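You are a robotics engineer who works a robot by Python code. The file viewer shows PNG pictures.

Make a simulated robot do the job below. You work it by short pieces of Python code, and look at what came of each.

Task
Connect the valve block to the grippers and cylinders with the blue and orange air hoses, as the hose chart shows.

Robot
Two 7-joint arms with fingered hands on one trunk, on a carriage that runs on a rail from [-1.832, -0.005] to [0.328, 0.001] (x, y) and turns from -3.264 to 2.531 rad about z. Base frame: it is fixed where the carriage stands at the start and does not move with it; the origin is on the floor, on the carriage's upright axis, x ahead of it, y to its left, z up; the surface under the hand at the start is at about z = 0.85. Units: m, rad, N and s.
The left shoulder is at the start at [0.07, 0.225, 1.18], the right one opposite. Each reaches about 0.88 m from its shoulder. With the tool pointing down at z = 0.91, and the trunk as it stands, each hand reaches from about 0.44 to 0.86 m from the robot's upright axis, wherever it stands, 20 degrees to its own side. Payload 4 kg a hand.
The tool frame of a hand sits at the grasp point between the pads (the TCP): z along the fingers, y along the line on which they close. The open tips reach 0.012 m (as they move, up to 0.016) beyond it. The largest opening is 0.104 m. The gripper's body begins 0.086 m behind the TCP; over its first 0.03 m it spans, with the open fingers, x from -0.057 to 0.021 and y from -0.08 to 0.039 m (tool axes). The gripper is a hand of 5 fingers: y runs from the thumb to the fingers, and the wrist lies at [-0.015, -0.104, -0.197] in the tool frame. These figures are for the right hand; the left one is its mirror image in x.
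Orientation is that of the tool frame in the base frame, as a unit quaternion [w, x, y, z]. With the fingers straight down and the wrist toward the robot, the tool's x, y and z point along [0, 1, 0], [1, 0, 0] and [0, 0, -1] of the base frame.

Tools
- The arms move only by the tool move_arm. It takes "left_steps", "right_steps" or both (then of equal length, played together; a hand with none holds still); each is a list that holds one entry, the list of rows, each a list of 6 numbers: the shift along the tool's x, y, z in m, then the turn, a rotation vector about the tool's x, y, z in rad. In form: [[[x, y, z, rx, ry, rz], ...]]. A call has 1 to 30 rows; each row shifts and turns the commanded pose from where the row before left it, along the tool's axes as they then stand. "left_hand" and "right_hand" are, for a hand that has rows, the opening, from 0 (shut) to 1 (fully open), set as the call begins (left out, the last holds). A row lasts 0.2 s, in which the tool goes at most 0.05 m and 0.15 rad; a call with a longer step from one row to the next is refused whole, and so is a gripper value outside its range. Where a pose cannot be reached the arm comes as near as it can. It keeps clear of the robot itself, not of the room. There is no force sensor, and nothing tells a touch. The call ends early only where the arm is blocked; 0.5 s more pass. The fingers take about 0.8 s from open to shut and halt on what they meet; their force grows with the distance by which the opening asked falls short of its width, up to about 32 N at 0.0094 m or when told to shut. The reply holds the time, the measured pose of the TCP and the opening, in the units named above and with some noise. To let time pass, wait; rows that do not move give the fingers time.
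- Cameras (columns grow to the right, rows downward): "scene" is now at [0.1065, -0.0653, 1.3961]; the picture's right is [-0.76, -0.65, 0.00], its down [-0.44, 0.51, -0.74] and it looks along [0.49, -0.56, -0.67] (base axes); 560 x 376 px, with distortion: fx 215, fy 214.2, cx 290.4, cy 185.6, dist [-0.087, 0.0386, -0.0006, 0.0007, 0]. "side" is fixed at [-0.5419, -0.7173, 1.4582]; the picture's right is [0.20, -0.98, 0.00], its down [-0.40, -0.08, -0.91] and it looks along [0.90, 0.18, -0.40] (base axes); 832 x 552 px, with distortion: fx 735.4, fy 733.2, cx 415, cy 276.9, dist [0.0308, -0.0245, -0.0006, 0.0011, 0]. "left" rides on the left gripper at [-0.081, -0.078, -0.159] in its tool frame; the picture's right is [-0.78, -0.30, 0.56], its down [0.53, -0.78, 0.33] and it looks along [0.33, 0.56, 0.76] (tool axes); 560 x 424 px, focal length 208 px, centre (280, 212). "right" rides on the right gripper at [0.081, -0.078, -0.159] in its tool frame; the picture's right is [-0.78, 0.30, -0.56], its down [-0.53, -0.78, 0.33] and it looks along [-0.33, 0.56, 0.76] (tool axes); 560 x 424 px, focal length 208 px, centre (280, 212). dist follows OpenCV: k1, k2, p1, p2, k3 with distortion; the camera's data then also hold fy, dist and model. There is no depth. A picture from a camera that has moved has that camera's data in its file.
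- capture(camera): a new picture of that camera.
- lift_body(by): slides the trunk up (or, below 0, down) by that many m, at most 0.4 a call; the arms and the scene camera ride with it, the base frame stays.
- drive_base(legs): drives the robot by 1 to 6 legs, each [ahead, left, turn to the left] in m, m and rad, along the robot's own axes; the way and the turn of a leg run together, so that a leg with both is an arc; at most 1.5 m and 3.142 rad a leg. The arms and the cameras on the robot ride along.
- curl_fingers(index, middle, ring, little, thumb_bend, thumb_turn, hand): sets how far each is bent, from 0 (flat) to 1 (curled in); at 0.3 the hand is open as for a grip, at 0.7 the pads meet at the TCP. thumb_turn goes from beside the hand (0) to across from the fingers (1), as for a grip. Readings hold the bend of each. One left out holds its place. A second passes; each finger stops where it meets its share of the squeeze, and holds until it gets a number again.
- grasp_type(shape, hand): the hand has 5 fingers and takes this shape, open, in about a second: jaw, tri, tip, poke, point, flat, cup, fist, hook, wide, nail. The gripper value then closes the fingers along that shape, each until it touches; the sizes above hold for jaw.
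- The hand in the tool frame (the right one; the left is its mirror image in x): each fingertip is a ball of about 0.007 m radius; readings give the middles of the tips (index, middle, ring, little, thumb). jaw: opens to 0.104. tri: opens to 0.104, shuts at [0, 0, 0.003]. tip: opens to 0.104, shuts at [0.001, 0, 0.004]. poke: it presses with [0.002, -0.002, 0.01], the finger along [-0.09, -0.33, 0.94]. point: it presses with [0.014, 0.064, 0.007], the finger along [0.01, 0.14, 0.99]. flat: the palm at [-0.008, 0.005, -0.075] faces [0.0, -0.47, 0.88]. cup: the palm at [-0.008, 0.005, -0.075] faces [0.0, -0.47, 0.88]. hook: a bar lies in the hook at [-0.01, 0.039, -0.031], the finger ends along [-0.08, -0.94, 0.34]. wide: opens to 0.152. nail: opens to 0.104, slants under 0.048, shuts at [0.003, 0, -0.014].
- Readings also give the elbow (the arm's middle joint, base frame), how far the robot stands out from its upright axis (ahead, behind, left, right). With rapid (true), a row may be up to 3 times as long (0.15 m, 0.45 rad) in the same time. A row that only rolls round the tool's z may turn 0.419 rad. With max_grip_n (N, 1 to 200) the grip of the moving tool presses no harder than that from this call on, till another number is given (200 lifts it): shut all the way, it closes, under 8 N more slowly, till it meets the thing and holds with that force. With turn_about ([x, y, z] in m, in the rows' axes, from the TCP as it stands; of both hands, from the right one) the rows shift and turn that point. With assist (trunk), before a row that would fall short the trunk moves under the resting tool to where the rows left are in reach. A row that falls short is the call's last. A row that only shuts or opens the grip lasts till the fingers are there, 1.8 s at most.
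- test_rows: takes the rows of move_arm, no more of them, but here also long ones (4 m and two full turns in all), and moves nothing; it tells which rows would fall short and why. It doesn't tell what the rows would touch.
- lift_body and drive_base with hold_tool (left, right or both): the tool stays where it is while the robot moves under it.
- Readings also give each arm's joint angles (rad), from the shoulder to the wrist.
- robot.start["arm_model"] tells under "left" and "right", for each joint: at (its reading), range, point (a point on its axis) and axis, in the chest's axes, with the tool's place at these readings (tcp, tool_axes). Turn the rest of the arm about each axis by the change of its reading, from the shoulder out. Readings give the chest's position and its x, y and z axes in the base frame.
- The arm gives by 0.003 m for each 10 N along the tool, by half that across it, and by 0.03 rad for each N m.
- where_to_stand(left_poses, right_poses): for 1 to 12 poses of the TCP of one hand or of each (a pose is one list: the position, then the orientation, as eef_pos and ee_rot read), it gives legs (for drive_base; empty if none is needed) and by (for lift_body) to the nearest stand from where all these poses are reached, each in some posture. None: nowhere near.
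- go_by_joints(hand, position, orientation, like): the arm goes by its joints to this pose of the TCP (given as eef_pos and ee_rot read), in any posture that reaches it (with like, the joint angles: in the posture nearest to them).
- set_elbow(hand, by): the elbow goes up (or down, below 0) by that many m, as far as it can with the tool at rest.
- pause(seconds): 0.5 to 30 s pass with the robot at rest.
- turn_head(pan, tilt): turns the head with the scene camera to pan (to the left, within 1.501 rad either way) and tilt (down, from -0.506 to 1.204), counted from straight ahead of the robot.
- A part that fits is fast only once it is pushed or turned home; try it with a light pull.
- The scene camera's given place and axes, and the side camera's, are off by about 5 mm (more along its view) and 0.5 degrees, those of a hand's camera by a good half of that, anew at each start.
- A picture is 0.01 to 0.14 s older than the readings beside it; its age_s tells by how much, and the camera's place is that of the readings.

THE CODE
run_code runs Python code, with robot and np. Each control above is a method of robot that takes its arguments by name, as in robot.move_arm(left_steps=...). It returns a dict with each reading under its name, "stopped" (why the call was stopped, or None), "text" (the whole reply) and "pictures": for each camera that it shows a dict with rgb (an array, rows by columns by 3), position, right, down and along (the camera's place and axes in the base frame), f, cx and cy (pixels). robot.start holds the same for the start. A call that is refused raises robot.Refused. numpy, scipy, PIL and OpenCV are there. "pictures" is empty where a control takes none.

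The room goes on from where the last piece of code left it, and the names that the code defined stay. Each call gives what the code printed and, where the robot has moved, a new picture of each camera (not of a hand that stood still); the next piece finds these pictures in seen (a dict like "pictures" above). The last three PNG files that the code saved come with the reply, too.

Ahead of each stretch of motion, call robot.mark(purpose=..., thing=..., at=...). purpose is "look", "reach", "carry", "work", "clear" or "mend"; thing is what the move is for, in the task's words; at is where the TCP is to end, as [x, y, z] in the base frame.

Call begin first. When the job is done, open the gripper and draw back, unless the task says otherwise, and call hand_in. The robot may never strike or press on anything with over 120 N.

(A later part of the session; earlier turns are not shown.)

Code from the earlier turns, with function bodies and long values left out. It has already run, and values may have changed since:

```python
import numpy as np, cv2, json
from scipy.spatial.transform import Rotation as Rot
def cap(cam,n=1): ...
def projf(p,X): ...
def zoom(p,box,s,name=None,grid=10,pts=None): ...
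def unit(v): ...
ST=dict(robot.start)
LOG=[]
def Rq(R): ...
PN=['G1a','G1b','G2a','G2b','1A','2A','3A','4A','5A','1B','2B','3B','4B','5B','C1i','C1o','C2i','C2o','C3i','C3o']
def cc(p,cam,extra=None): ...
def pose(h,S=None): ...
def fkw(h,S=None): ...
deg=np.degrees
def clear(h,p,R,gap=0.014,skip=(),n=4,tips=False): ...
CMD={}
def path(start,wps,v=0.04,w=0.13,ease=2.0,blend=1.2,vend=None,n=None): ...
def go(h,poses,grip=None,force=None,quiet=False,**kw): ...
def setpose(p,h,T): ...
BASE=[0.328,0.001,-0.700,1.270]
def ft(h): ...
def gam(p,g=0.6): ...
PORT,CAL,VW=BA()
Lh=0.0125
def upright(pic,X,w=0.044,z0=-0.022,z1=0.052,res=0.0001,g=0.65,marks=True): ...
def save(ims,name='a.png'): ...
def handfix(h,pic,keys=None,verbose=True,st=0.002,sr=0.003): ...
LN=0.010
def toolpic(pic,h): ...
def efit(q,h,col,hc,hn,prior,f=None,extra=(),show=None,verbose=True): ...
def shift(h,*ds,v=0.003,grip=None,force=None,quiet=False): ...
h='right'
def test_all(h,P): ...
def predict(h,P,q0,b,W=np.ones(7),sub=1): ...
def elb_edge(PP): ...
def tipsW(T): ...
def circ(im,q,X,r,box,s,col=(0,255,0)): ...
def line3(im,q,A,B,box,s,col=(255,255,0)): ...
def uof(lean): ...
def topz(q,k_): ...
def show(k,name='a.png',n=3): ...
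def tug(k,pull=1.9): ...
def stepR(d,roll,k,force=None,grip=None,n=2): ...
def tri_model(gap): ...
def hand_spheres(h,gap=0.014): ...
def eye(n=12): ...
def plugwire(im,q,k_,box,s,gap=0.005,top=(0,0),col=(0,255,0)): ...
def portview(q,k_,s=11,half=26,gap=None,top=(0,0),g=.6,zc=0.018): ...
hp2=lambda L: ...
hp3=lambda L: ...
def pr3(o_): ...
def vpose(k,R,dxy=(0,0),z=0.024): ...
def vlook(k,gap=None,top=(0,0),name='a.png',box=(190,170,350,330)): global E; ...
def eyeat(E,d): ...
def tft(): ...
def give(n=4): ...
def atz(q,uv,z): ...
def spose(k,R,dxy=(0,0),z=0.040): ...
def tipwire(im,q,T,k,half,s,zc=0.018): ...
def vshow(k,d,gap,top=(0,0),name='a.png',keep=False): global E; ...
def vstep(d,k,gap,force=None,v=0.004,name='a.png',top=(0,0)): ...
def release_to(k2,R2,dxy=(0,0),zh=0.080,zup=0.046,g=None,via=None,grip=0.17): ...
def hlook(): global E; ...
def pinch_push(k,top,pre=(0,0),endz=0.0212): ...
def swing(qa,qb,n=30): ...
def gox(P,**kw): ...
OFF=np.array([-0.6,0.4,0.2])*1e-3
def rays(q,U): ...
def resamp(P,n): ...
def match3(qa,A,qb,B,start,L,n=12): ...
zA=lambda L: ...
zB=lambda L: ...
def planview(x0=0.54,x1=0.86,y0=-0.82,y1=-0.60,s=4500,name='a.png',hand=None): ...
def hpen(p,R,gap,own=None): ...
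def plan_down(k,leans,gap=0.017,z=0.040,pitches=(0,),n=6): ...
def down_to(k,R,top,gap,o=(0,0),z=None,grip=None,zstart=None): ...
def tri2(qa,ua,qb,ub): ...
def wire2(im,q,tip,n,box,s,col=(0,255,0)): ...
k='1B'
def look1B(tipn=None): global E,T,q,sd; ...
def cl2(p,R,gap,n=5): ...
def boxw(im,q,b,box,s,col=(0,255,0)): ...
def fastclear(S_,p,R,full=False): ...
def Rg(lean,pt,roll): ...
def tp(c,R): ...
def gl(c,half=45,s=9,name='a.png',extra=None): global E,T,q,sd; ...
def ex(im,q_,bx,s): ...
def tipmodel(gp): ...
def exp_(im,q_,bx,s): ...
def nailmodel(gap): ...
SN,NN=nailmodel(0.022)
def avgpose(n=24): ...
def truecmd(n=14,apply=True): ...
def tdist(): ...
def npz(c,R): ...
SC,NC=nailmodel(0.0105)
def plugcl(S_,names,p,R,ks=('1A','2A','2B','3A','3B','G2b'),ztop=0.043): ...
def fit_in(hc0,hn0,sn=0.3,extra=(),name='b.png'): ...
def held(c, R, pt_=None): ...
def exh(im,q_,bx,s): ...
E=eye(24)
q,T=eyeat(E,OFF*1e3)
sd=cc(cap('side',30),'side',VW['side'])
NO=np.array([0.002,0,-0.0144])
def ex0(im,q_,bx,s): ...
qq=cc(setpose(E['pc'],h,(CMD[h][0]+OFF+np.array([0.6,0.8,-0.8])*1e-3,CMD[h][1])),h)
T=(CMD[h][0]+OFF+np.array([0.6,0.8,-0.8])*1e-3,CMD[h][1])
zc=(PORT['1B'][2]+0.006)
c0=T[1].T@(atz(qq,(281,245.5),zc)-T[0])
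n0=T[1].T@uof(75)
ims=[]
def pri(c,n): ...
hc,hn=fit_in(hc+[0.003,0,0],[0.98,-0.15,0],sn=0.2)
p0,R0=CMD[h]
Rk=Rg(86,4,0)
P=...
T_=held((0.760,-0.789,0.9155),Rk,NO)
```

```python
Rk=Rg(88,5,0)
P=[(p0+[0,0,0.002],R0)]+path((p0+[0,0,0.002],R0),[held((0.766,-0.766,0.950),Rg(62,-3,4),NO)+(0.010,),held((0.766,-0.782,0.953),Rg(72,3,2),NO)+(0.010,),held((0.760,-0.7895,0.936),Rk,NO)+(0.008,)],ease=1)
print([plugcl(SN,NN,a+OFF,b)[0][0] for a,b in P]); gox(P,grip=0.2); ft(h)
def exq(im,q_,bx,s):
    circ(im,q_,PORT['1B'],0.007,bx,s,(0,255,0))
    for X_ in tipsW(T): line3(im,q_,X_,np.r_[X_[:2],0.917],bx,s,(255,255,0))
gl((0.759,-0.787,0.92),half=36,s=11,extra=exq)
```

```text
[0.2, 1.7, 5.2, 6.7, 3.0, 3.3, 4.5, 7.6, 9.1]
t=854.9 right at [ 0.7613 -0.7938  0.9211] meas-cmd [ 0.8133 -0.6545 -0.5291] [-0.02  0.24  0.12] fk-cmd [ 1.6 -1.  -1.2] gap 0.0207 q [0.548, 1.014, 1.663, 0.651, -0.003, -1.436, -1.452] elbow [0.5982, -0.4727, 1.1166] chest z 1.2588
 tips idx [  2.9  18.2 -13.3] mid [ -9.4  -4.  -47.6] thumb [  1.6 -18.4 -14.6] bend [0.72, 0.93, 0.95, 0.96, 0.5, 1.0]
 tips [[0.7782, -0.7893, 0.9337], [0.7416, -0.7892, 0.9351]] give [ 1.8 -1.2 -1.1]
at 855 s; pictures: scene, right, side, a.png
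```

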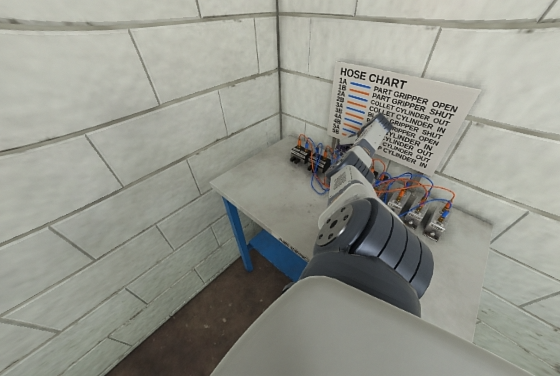

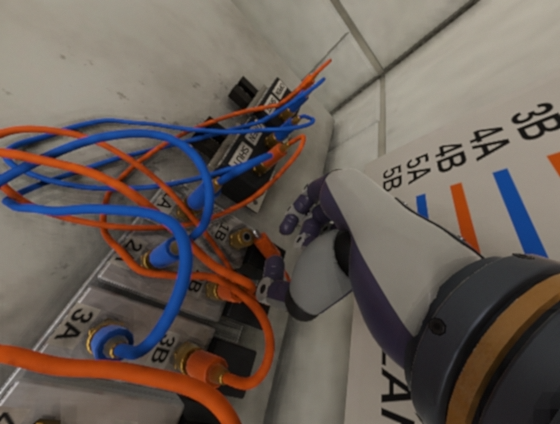

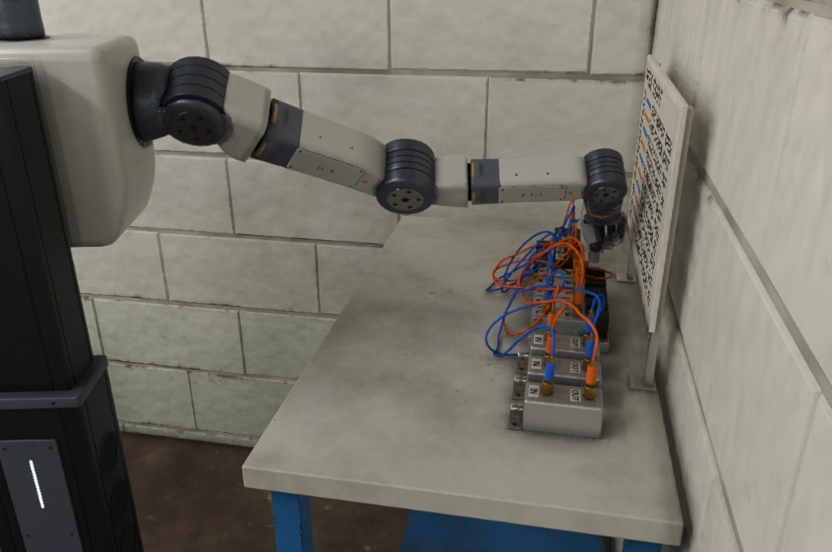

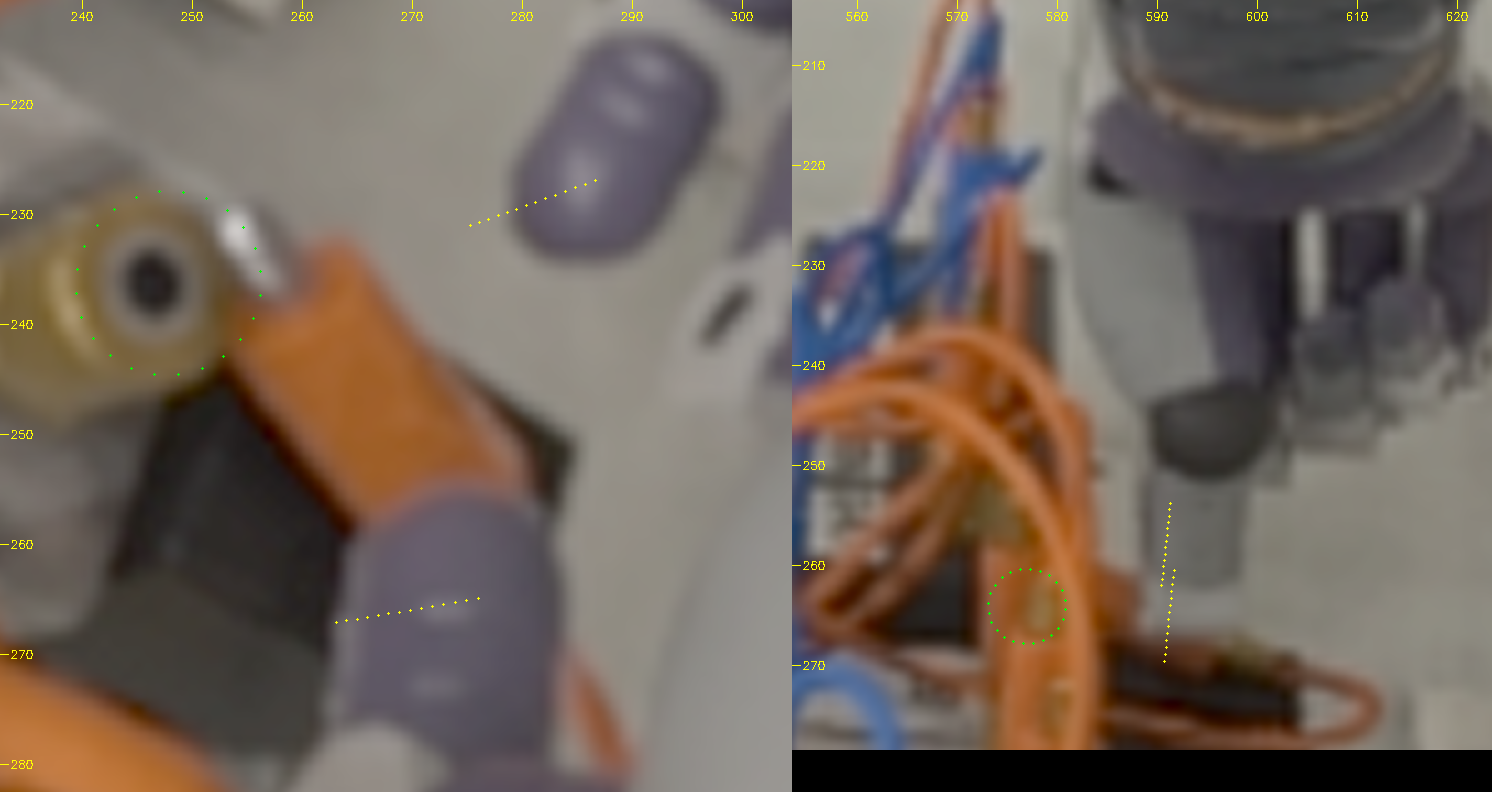

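```python
def refix(k,uv):   # actual hand pose from the seen hole centre
    T0=(CMD[h][0]+OFF+[0,0,give(0)[0][2]*0.5e-3],CMD[h][1]); q_=cc(setpose(E['pc'],h,T0),h); d=PORT[k]-atz(q_,uv,PORT[k][2]); print(' refix',(d*1e3).round(1))
    T1=(T0[0]+d,T0[1]); return cc(setpose(E['pc'],h,T1),h),T1
qq,T=refix('1B',(246.3,236.2))
c0=T[1].T@(atz(qq,(267,247),0.9165)-T[0]); n0=T[1].T@unit(atz(qq,(254,231.5),0.921)-atz(qq,(274,256),0.914)); ims=[]
def pri(c,n):
    cw=T[0]+T[1]@c; nw=T[1]@n; return [((cw-nw*Lh)[2]-0.9139)/0.0006,(nw[2]-0.15)/0.15]
hc,hn=efit(toolpic(E['pc'],h),h,'o',c0,n0,pri,extra=[(Lh+LN,np.array([253.3,231.0]),1.0)],show=ims)
cw=T[0]+T[1]@hc; nw=T[1]@hn; print(cw.round(4),nw.round(3),'az',deg(np.arctan2(nw[1],nw[0])).round(),'el',deg(np.arcsin(nw[2])).round(),(cw+nw*(Lh+LN)-PORT['1B']).round(4))
b2=(570,250,615,282); i2=zoom(gam(sd,.6),b2,16,grid=10); wire2(i2,sd,cw+nw*(Lh+LN),-nw,b2,16); save(ims+[i2],'b.png')
```

```text
refix [ 0.5 -1.   0. ]
 in hand mm [ 5.7 -0.7  4.3] n [ 0.938  0.195 -0.288] a 107.1 tip [26.8  3.6 -2.1] fat [0.41 0.  ] pts 54 0 rms 0.29
[ 0.7598 -0.7885  0.9165] [0.228 0.952 0.205] az 77.0 el 12.0 [ 0.0072 -0.0027  0.0019]
at 855 s; pictures: b.png
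```

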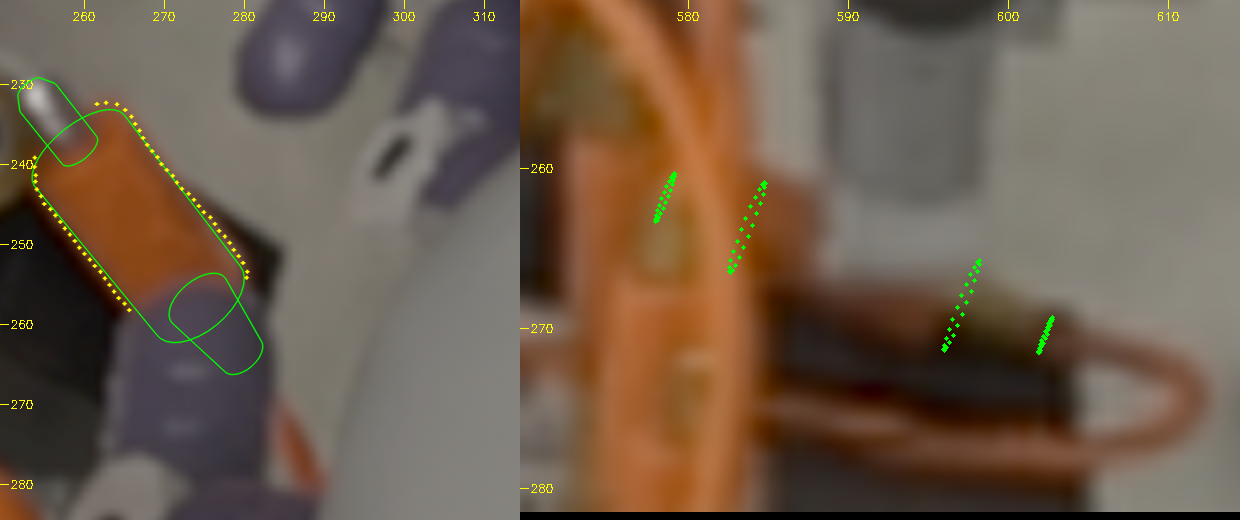

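```python
Rk=Rg(84,2,0)
P=path(CMD[h],[held((0.7605,-0.7885,0.9175),Rk,NO)+(0.007,),held((0.7690,-0.7890,0.9172),Rk,NO)+(0.004,),held((0.7655,-0.7890,0.9170),Rk,NO)+(0.004,)],ease=0.8)
print([plugcl(SN,NN,a+OFF,b)[0][0] for a,b in P],[round(float(fastclear(SN,a+OFF,b,True)[0][4])*1e3,1) for a,b in P]); gox(P); ft(h)
gl((0.762,-0.785,0.917),half=36,s=11,extra=ex0)
```

```text
[8.2, 6.1, 5.0, 4.9, 6.5, 7.0, 6.0] [5.7, 4.4, 3.1, 2.6, 2.3, 2.2, 2.2]
t=856.5 right at [ 0.7672 -0.7927  0.9036] meas-cmd [ 1.3615 -0.8124  1.1214] [-0.26  0.23 -0.  ] fk-cmd [ 1.5 -0.9  0.1] gap 0.0207 q [0.532, 1.03, 1.689, 0.564, -0.014, -1.363, -1.379] elbow [0.5957, -0.4776, 1.1247] chest z 1.2588
 tips idx [  2.9  18.2 -13.3] mid [ -9.4  -4.  -47.6] thumb [  1.6 -18.4 -14.6] bend [0.72, 0.93, 0.95, 0.96, 0.5, 1.0]
 tips [[0.7837, -0.79, 0.9163], [0.7472, -0.7875, 0.9176]] give [ 2.  -1.3  0.4]
at 857 s; pictures: scene, right, side, a.png
```

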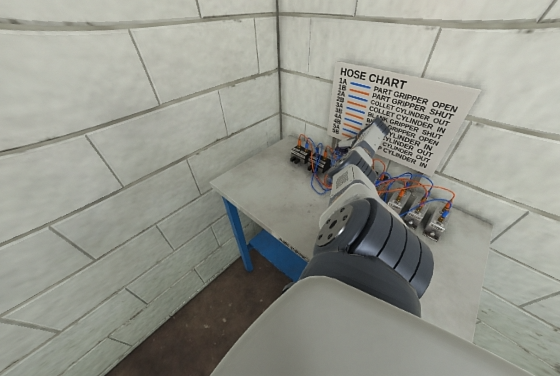

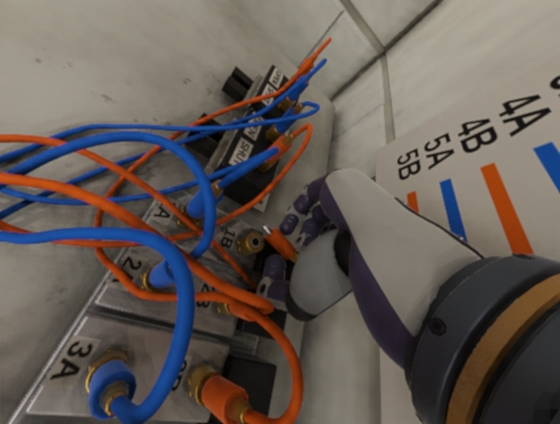

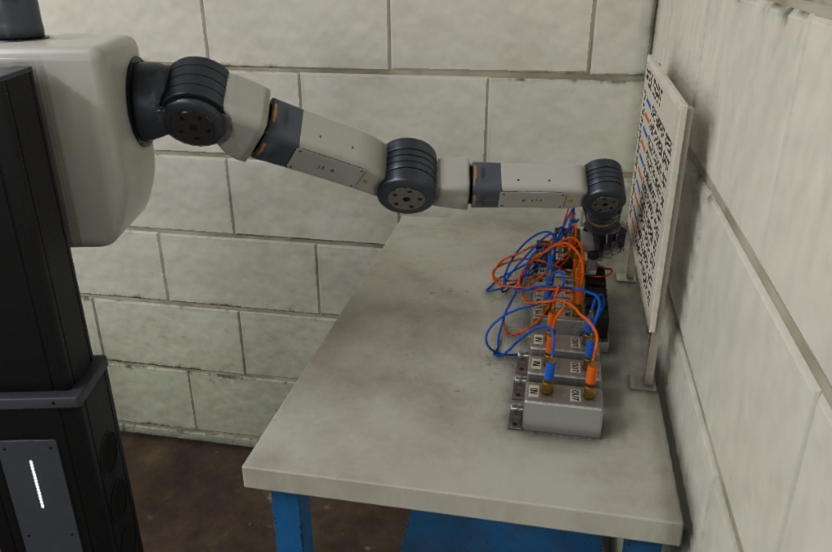

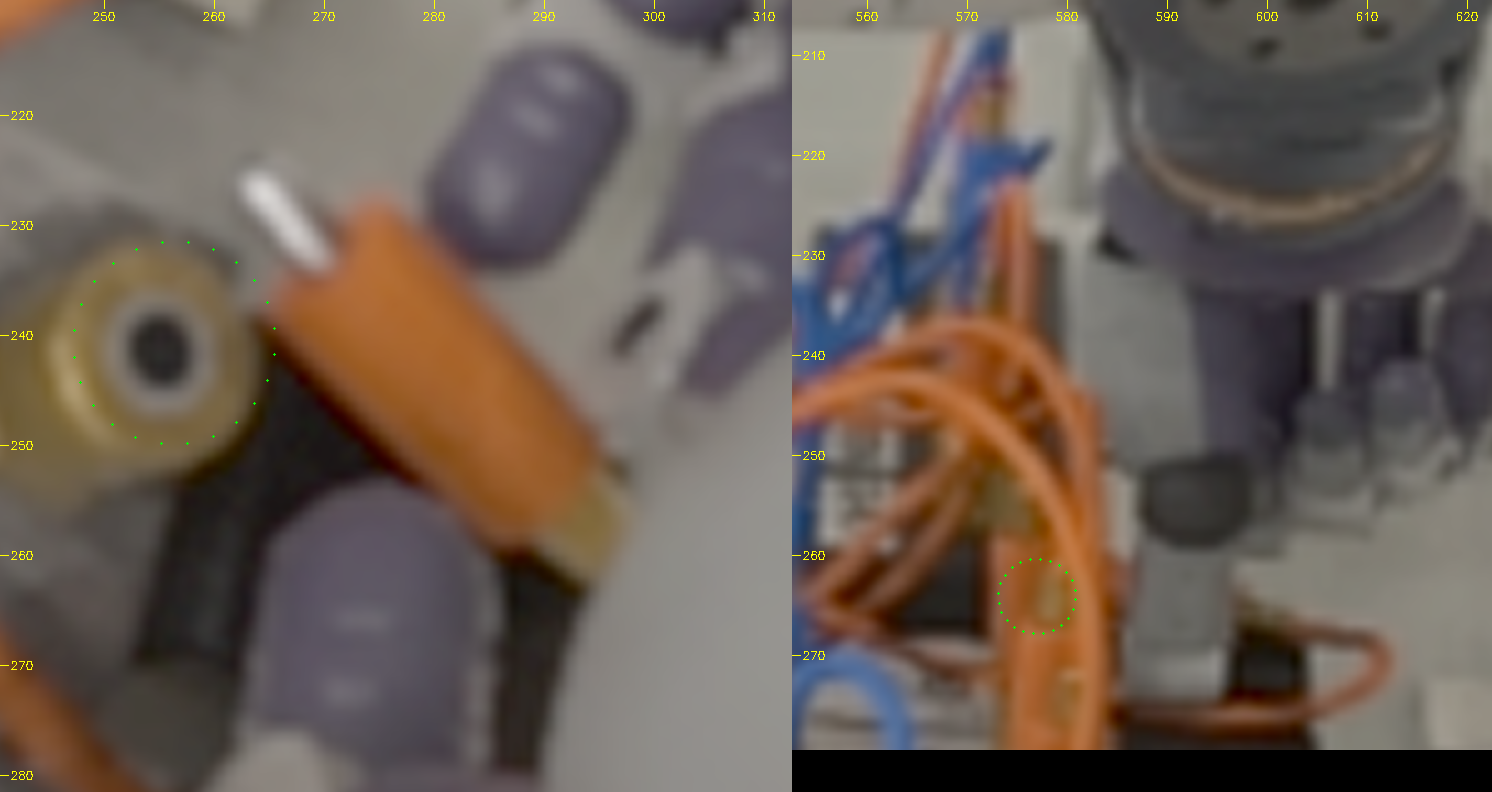

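```python
qq,T=refix('1B',(255.2,241.4))
c0=T[1].T@(atz(qq,(280,243.5),0.914)-T[0]); n0=T[1].T@unit(atz(qq,(263.5,226),0.914)-atz(qq,(294,258),0.914)); ims=[]
def pri(c,n):
    cw=T[0]+T[1]@c; nw=T[1]@n; return [((cw-nw*Lh)[2]-0.9139)/0.0008,(nw[2])/0.2]
hc,hn=efit(toolpic(E['pc'],h),h,'o',c0,n0,pri,extra=[(Lh+LN,np.array([263,225.5]),1.0)],show=ims)
cw=T[0]+T[1]@hc; nw=T[1]@hn; print(cw.round(4),nw.round(3),'az',deg(np.arctan2(nw[1],nw[0])).round(),'el',deg(np.arcsin(nw[2])).round(),(cw+nw*(Lh+LN)-PORT['1B']).round(4),tipsW(T).round(4))
b2=(570,250,615,282); i2=zoom(gam(sd,.6),b2,16,grid=10); wire2(i2,sd,cw+nw*(Lh+LN),-nw,b2,16); save(ims+[i2],'b.png')
```

```text
refix [ 1.1 -0.8  0. ]
 in hand mm [  3.4   0.9 -12.8] n [ 0.972  0.186 -0.141] a 98.3 tip [ 25.3   5.1 -16. ] fat [0.08 0.53] pts 61 7 rms 0.25
[ 0.7676 -0.7886  0.9156] [0.287 0.952 0.107] az 73.0 el 6.0 [ 0.0163 -0.0028 -0.0012] [[ 0.7848 -0.7909  0.9161]
 [ 0.7483 -0.7883  0.9174]]
at 857 s; pictures: b.png
```

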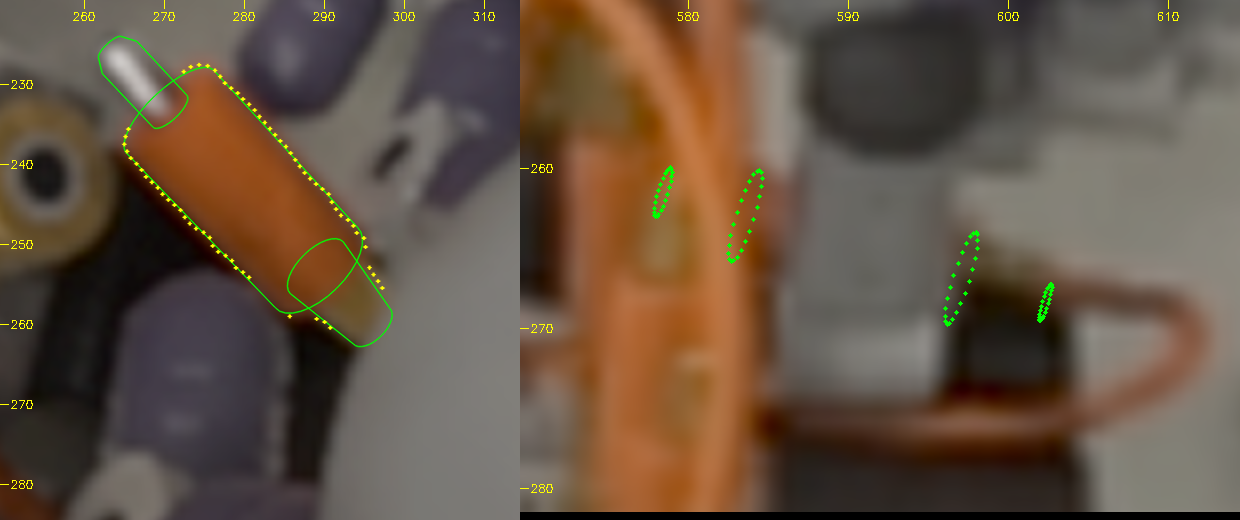

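```python
Rk=Rg(77,1.5,2); T_=held((0.7668,-0.7888,0.9150),Rk,NO); print(plugcl(SN,NN,T_[0]+OFF+[0.001,-0.001,0.001],Rk)[0],fastclear(SN,T_[0]+OFF,Rk,True)[0][4])
go(h,path(CMD[h],[T_],v=0.003,w=0.07,ease=1),quiet=True); ft(h); print(give(0)[0].round(1))
go(h,[T_]*4,grip=0,force=7,quiet=True); ft(h); print(tdist(),ST[h+'_finger_gap'],give(0)[0].round(1))
if 21<tdist()<27:
    robot.mark(purpose='mend',thing='1B plug: lift it off the solenoid',at=[0.767,-0.787,0.917])
    go(h,[(T_[0]+np.array(d)*1e-3,Rk) for d in ((0,0,4),(0,0.5,10),(0,2,17))],quiet=True); ft(h); print(tdist())
gl((0.766,-0.785,0.932),half=36,s=11,extra=ex0)
hc,hn=fit_in(hc*[1,0,1]+[0,-0.001,-0.001],[0.99,0.05,-0.08],sn=0.2)
```

```text
(5.3, '2B', 'thumb') 0.00034967604275016814
 tips idx [  2.9  18.2 -13.3] mid [ -9.4  -4.  -47.6] thumb [  1.6 -18.4 -14.6] bend [0.72, 0.93, 0.95, 0.96, 0.5, 1.0]
[ 0.6 -1.3  1. ]
 tips idx [  3.   10.5 -12.8] mid [ -7.9  -4.6 -56.4] thumb [  1.8 -12.9 -15.9] bend [0.74, 0.99, 1.0, 1.0, 0.5, 1.0]
23.6 0.0082 [ 1.8 -0.5  0.2]
 tips idx [  3.4  10.3 -13. ] mid [ -8.1  -2.8 -57.9] thumb [  3.  -13.4 -16. ] bend [0.74, 1.0, 1.0, 1.0, 0.5, 1.0]
23.9
 tips [[0.7771, -0.7878, 0.9292], [0.754, -0.7828, 0.933]] give [ 0.7 -1.5 -1. ]
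 in hand mm [  6.3  -1.7 -14.9] n [ 0.989 -0.017 -0.148] a 98.5 tip [ 28.5  -2.  -18.3] fat [0.09 0.02] pts 50 6 rms 0.21
   elev -8.5 pinch along -3.1
at 861 s; pictures: scene, right, side, a.png, b.png
```

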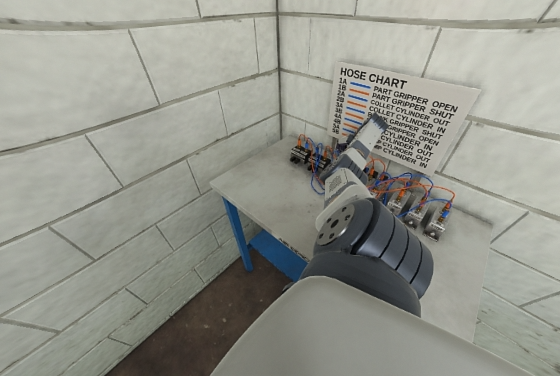

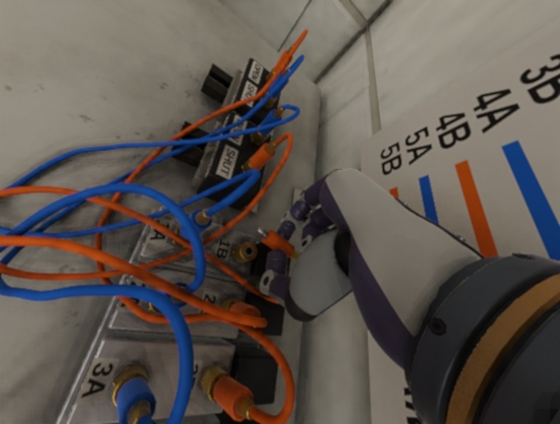

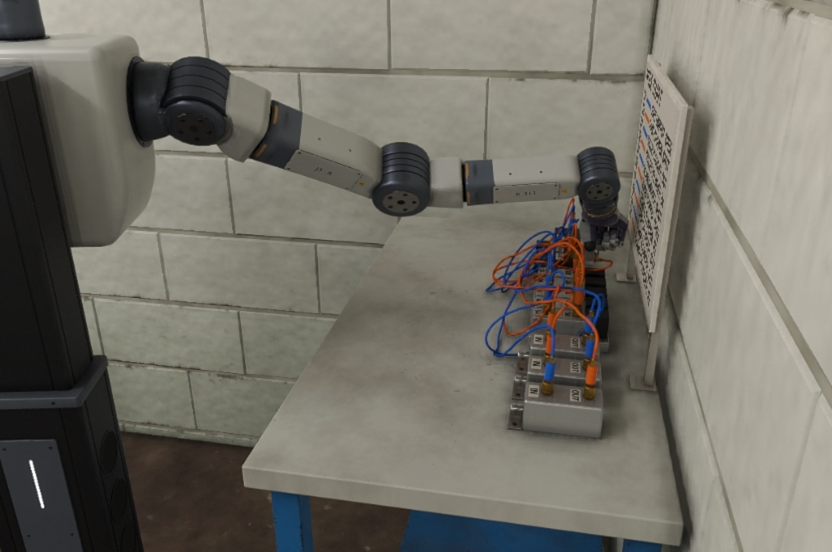

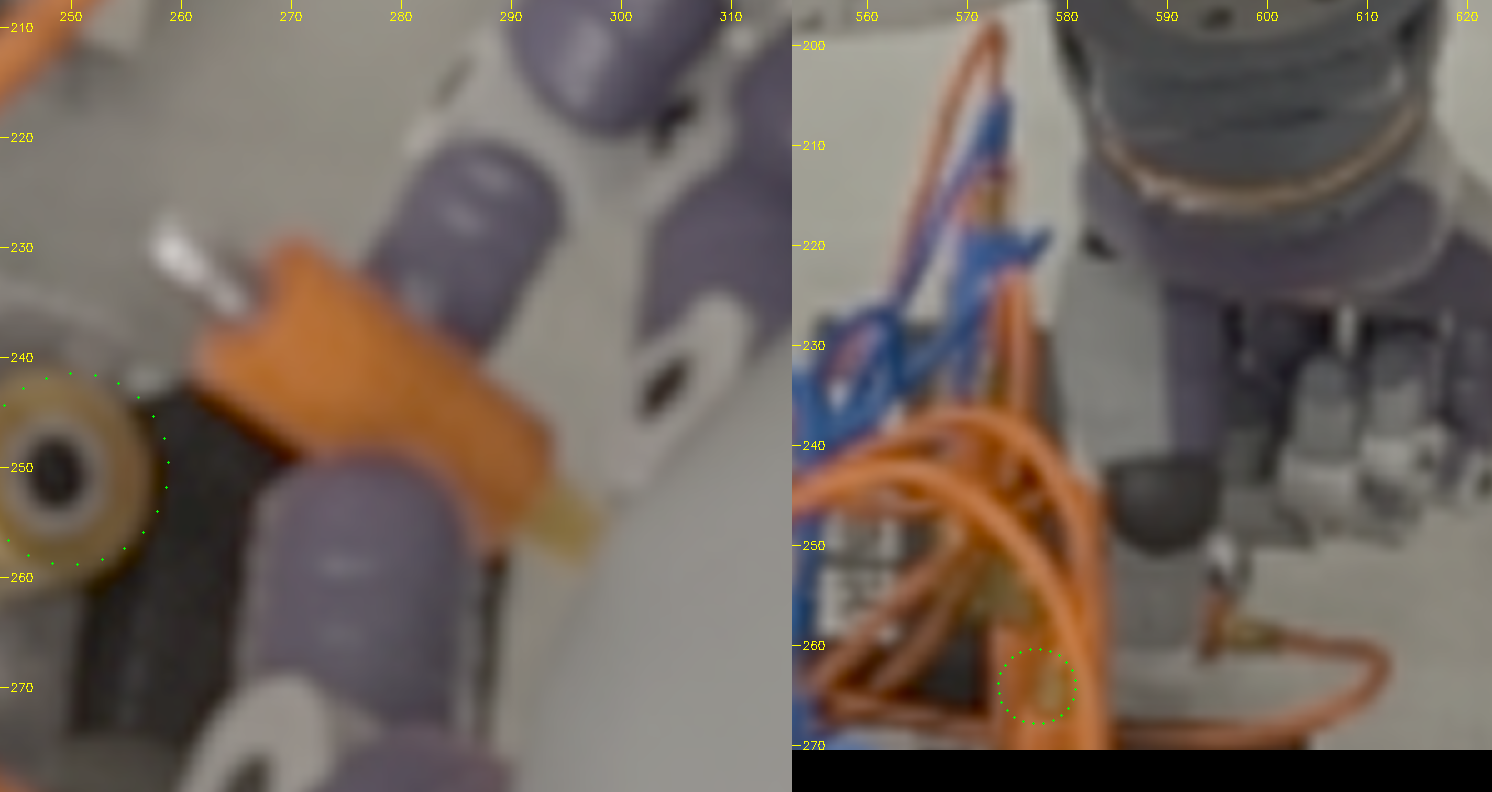

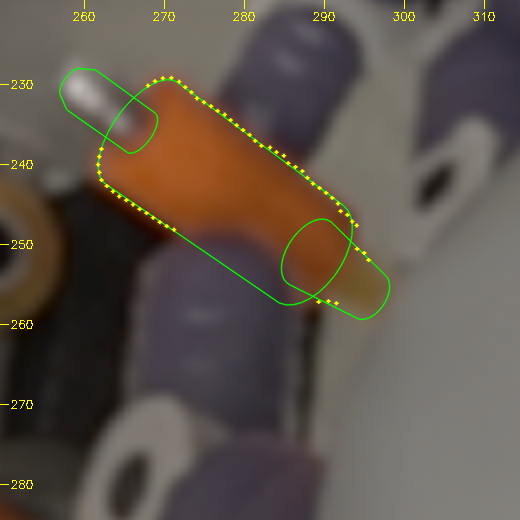

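```python
TIPT=hc+hn*(Lh+LN); PINC=np.array([0.003,-0.0015,-0.0145])
Rk=Rg(70,83,0)
def tipat(d,R): return (PORT['1B']+np.array(d)*1e-3-R@TIPT-OFF,R)
H1=tipat((0,0,34),Rk); print((H1[0]+OFF+Rk@PINC-PORT['1B']).round(4), Rk@hn)
W=[held(PORT['1B']+[0.004,-0.012,0.040],Rg(72,18,0),PINC)+(0.012,),held(PORT['1B']+[0.001,-0.008,0.060],Rg(70,50,0),PINC)+(0.012,),H1+(0.012,),tipat((0,0,16),Rk)+(0.008,)]
P=path(CMD[h],W,ease=1.6,w=0.11); print(len(P),[plugcl(SC,NC,a+OFF,b)[0] for a,b in P[::2]])
print('elbow',elb_edge(P),[x[1].round(3).tolist() for x in predict(h,P,ST[h+'_joint angles'],BASE)[-1:]],predict(h,P,ST[h+'_joint angles'],BASE)[-1][0].round(2)); print(test_all(h,P)[:300])
for d in ((0,0,0),(1.5,4.5,-5),(1.5,5,-10)):
    T_=tipat(d,Rk); print(d,plugcl(SC,NC,T_[0]+OFF,Rk)[:3],clear(h,T_[0]+OFF,Rk,0.011,PN,2))
```

```text
[-0.0018 -0.0066  0.0589] [ 0.0754  0.2569 -0.9635]
17 [(8.0, '2B', 'thumb'), (6.6, '2B', 'thumb'), (7.0, '2B', 'thumb'), (9.2, '2B', 'thumb'), (12.8, '2B', 'thumb'), (12.4, '2B', 'thumb'), (11.4, '2B', 'thumb'), (5.5, '2B', 'thumb'), (2.9, '1A', 'thumb')]
elbow 0.1003705332521752 [[0.499, -0.342, 0.95]] [ 0.02  0.4   1.02  1.44 -0.83 -0.58 -0.5 ]
every row is in reach
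right fingertips at the last pose, as now bent (base frame): [[0.767, -0.777, 0.959], [0.77, -0.732, 0.976], [0.769, -0.726, 0.993], [0.77, -0.723, 1.006], [0.746, -0.766, 0.96]]
(0, 0, 0) [(-0.6, '1A', 'thumb'), (0.8, '2B', 'thumb'), (4.2, '2A', 'thumb')] [(0.0136, 'table', 'cam'), (0.0291, 'Vs', 'index')]
(1.5, 4.5, -5) [(0.7, '1A', 'thumb'), (4.1, '2B', 'thumb'), (4.6, '2A', 'thumb')] [(0.0086, 'table', 'cam'), (0.0255, 'Vs', 'index')]
(1.5, 5, -10) [(0.9, '1A', 'thumb'), (4.4, '2B', 'thumb'), (4.5, '2A', 'thumb')] [(0.0036, 'table', 'cam'), (0.021, 'Vs', 'index')]
at 861 s; pictures: scene, side
```

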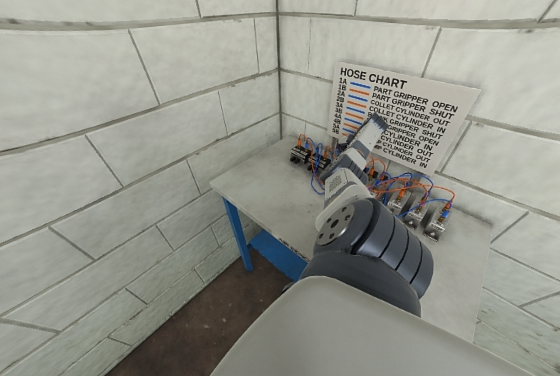

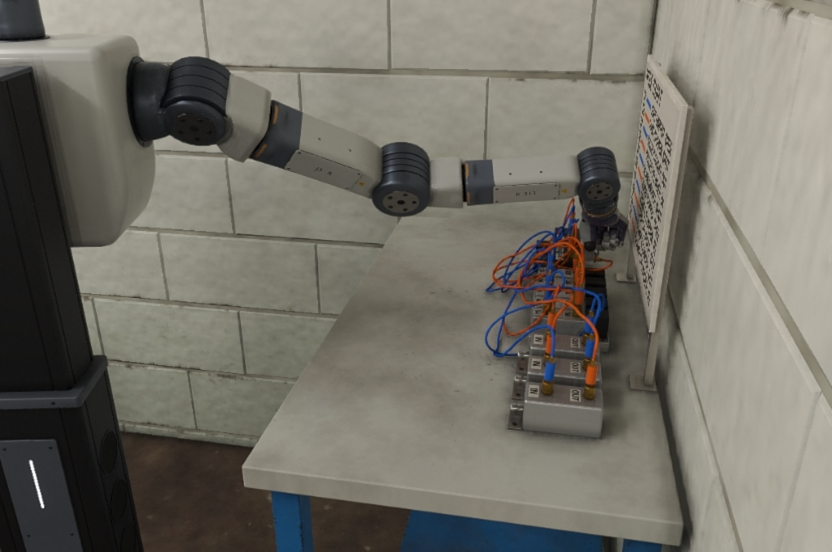

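```python
Rk=Rg(72,83,0); H1=tipat((0,0,30),Rk)
W=[held(PORT['1B']+[0.005,-0.012,0.040],Rg(72,18,0),PINC)+(0.012,),held(PORT['1B']+[0.002,-0.008,0.060],Rg(72,50,0),PINC)+(0.012,),tipat((0,0,35),Rg(72,78,0))+(0.012,),H1+(0.008,)]
P=path(CMD[h],W,ease=1.6,w=0.10); print(min(plugcl(SC,NC,a+OFF,b)[0] for a,b in P),elb_edge(P))
robot.mark(purpose='mend',thing='1B plug: carry it upright over port 1B',at=[float(x) for x in H1[0]])
gox(P,grip=0,force=10); ft(h); print(tdist())
def lv(name='a.png',zc=0.025,half=42,s=10):
    global E,q,T,sd
    E=eye(16); T0=(CMD[h][0]+OFF+give(0)[0]*0.5e-3,CMD[h][1]); T,q=handfix(h,setpose(E['pc'],h,T0),verbose=True); sd=cc(cap('side',20),'side',VW['side'])
    c_=T[0]+T[1]@hc; n_=T[1]@hn; print(' fix',((T[0]-CMD[h][0]-OFF)*1e3).round(1),'give',give(0)[0].round(1),'tip-port',((c_+n_*(Lh+LN)-PORT[k])*1e3).round(1))
    i1=upright(q,PORT[k],w=0.060,z0=-0.014,z1=0.066,res=0.0001,g=0.5)
    us=projf(sd,PORT[k])[0]; b2=(int(us[0]-22),int(us[1]-42),int(us[0]+22),int(us[1]+8)); i2=zoom(gam(sd,.6),b2,16,grid=10); line3(i2,sd,PORT[k],PORT[k]+[0,0,0.06],b2,16,(0,255,0))
    for X_ in (c_+n_*(Lh+LN),c_+n_*Lh,c_-n_*Lh): circ(i2,sd,X_,0.003,b2,16,(255,255,0))
    save([i1,i2],name)
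k='1B'; lv()
hc,hn=fit_in(hc,hn,sn=0.1)
```

```text
(6.9, '2B', 'thumb') 0.09993669415932216
t=864.4 right at [ 0.7544 -0.7853  0.9753] meas-cmd [0.7501 0.6183 0.2023] [ 0.06  0.24 -0.26] fk-cmd [-0.1 -0.2 -0.1] gap 0.0062 q [0.37, 0.271, 1.351, 1.475, -0.473, -0.344, -1.342] elbow [0.5922, -0.2781, 0.9564] chest z 1.257
 tips idx [  5.    8.6 -12.9] mid [ -8.4  -1.5 -58.1] thumb [  1.7 -13.2 -15.4] bend [0.75, 1.0, 1.0, 1.0, 0.5, 1.0]
22.2
handfix [ 0.9 -1.  -1.6] [-0.03  0.12 -0.07] [('G1b', [-0.1, 0.1]), ('G2b', [-0.6, -1.0]), ('1B', [0.5, 0.3])]
 fix [ 1.4 -1.  -1.7] give [ 0.9 -0.2 -0.2] tip-port [ 1.4 -1.1 28.3]
 in hand mm [  4.2  -2.6 -14.3] n [ 0.928 -0.203 -0.311] a 108.5 tip [ 25.1  -7.2 -21.3] fat [ 0.24 -0.08] pts 41 6 rms 0.48
   elev -18.5 pinch along -0.9
at 865 s; pictures: scene, right, side, a.png, b.png
```

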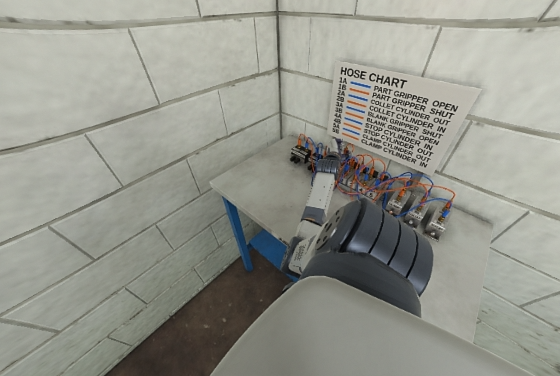

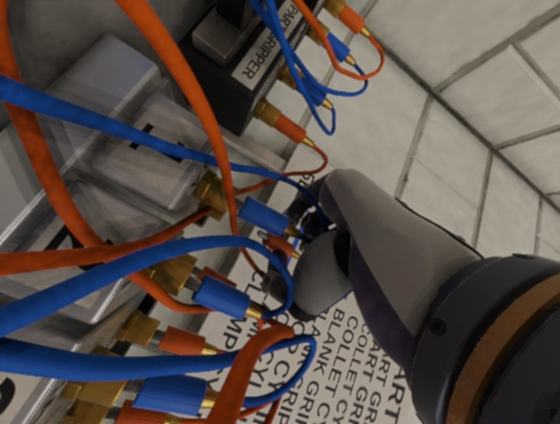

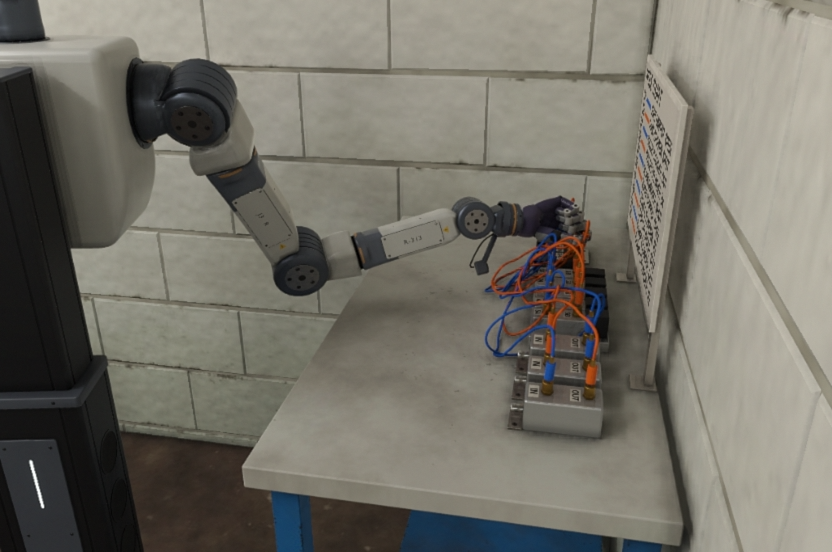

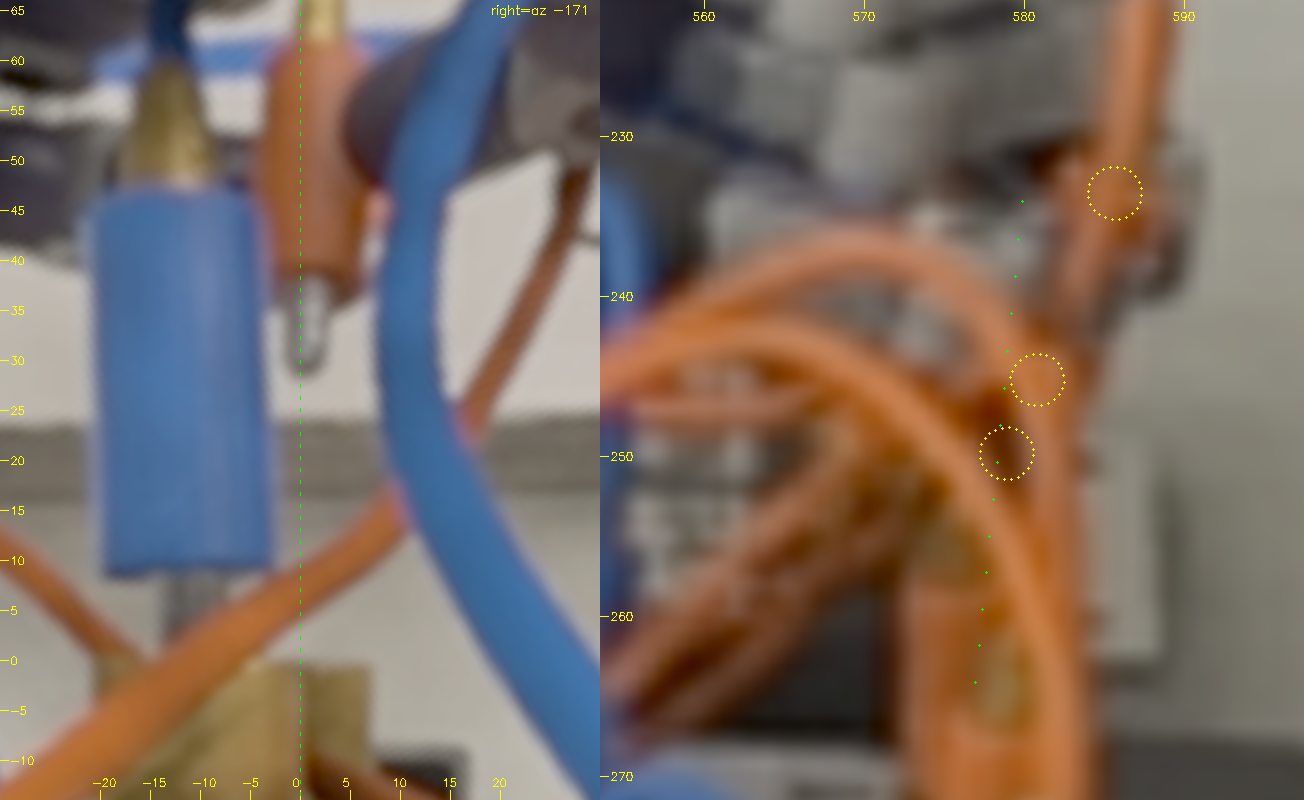

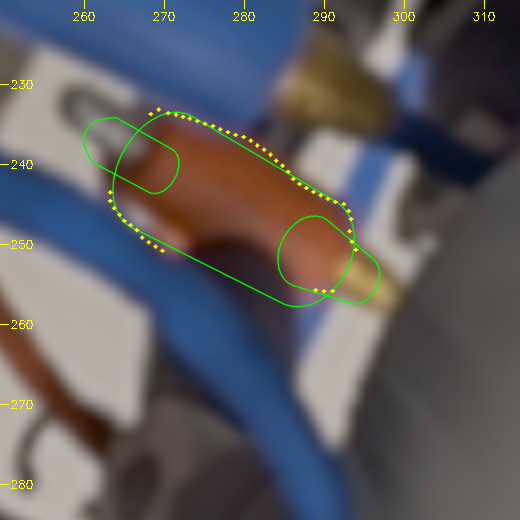

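```python
hc=np.array([0.0063,-0.0020,-0.0149]); hn=unit(np.array([0.989,-0.035,-0.148]))
c_=T[0]+T[1]@hc; n_=T[1]@hn; print(((c_+n_*(Lh+LN)-PORT[k])*1e3).round(1))
robot.mark(purpose='mend',thing='1B plug: push it into port 1B',at=[float(x) for x in CMD[h][0]-[0,0,0.038]])
p0,R0=CMD[h]; P=path(CMD[h],[(p0+np.array([0.6,1.5,-12])*1e-3,R0,0.007),(p0+np.array([0.0,0.2,-25])*1e-3,R0,0.005)],ease=1)
print([plugcl(SC,NC,a+OFF+[0.001,-0.001,-0.001],b)[0] for a,b in P]); gox(P,quiet=True); ft(h); print(tdist()); lv()
```

```text
[ 0.7 -0.9 28.3]
[(6.2, '2B', 'thumb'), (4.6, '1A', 'thumb'), (3.0, '1A', 'thumb'), (2.7, '1A', 'thumb'), (1.2, '2B', 'thumb'), (0.6, '1A', 'thumb')]
 tips idx [  5.    8.6 -12.9] mid [ -9.1  -0.4 -57.4] thumb [  0.9 -13.  -14.6] bend [0.75, 1.0, 1.0, 1.0, 0.5, 1.0]
22.1
handfix [ 0.7 -0.2  0.6] [-0.01  0.11 -0.09] [('G1b', [-0.1, 0.2]), ('G2b', [-0.7, -1.3]), ('2B', [0.5, 0.4])]
 fix [ 0.7 -0.3  1.6] give [ 0.  -0.1  2.1] tip-port [-0.   0.1  6.6]
at 867 s; pictures: scene, right, side, a.png
```

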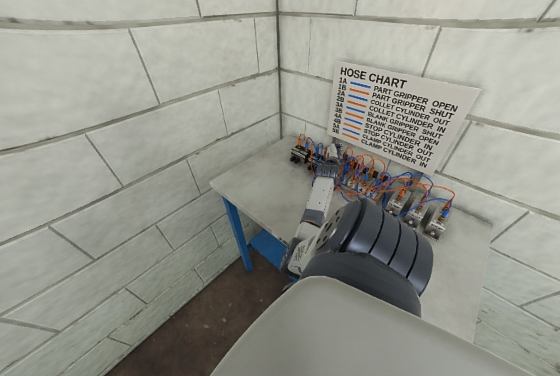

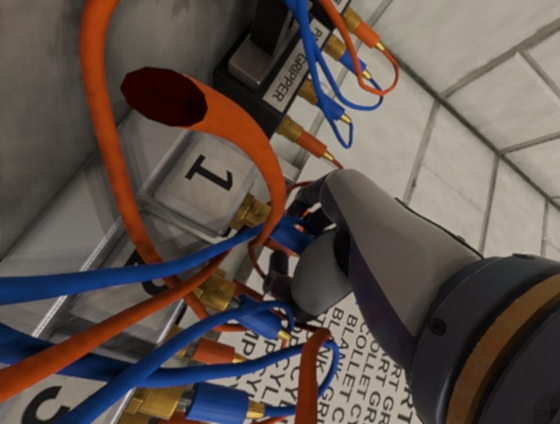

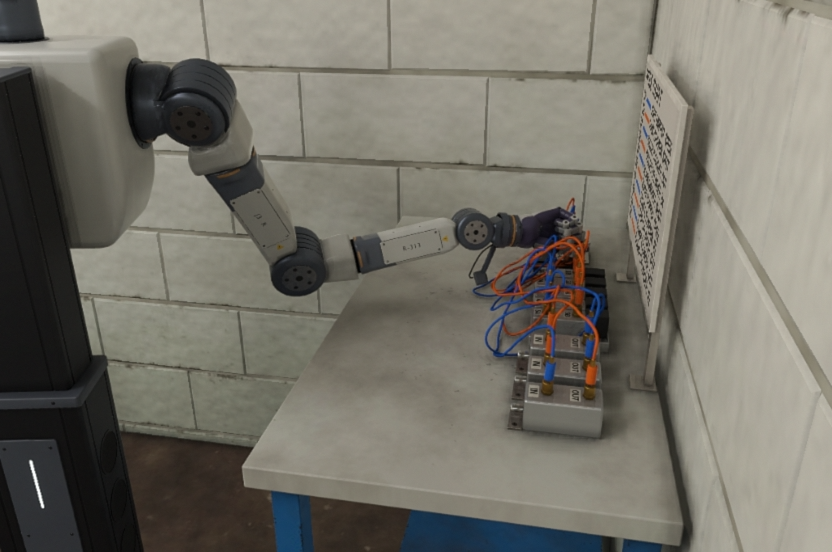

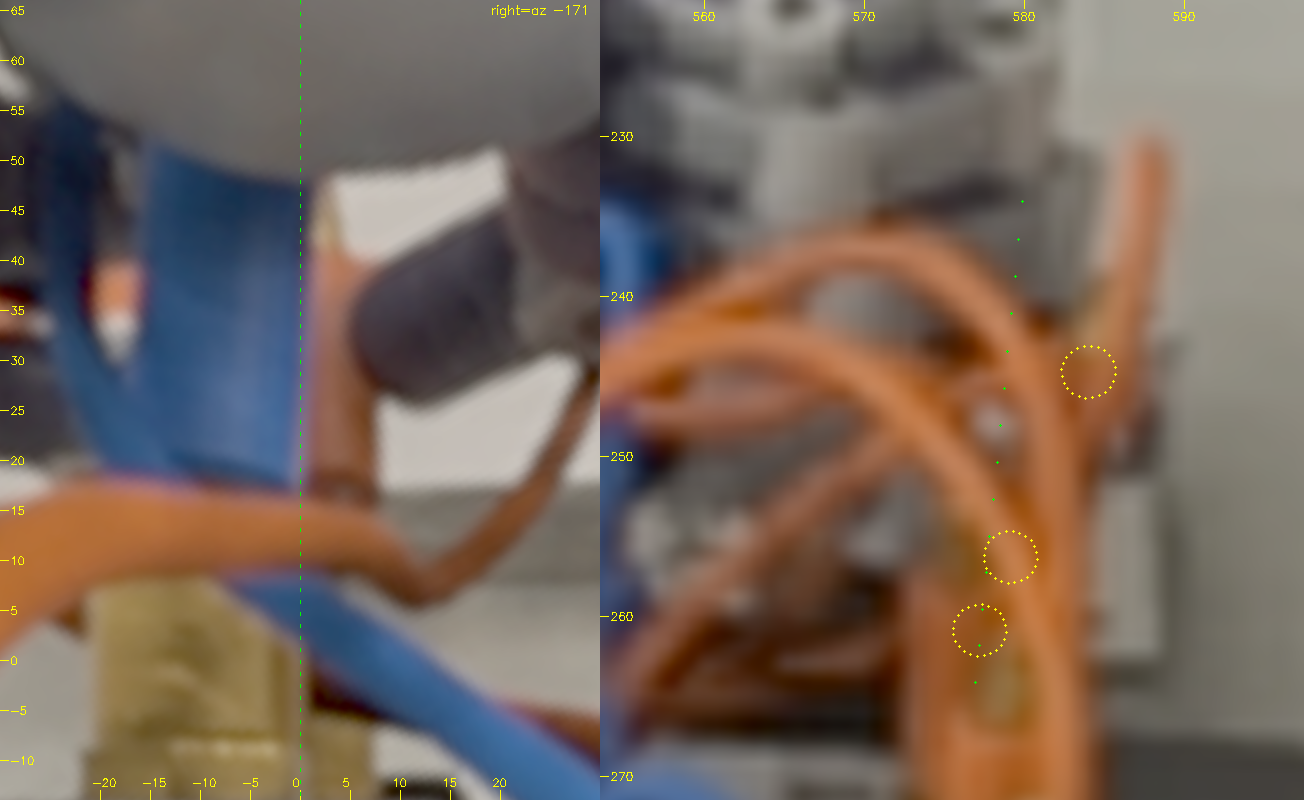

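```python
pm,rm,_=avgpose(6); print('cam',(pm-CMD[h][0]-OFF)*1e3,deg(CMD[h][1].T@rm))
for P_ in (pose(h),fkw(h)): print(((P_[0]-CMD[h][0]-OFF)*1e3).round(1),deg(CMD[h][1].T@Rot.from_matrix(P_[1]@CMD[h][1].T).as_rotvec()).round(2))
truecmd(10,apply=False); print(LOG[-1].get('stopped'),ST[h+'_joint angles'])
save([zoom(gam(q,.45),(225,185,335,295),8,grid=10),zoom(gam(sd,.55),(460,200,600,310),8,grid=20)],'a.png')
```

```text
cam [0.7488 1.0618 3.439 ] [ 0.2336  0.3033 -0.3636]
[-0.1 -0.5  2.2] [ 0.18  0.55 -0.31]
[0.2 0.2 2.1] [ 0.24  0.65 -0.26]
50 resid 0.00033 true-CMD [ 0.29 -0.09 -0.29] [0.04 0.05 0.01]
None [0.372, 0.26, 1.375, 1.426, -0.49, -0.288, -1.326]
at 867 s; pictures: scene, side, a.png
```

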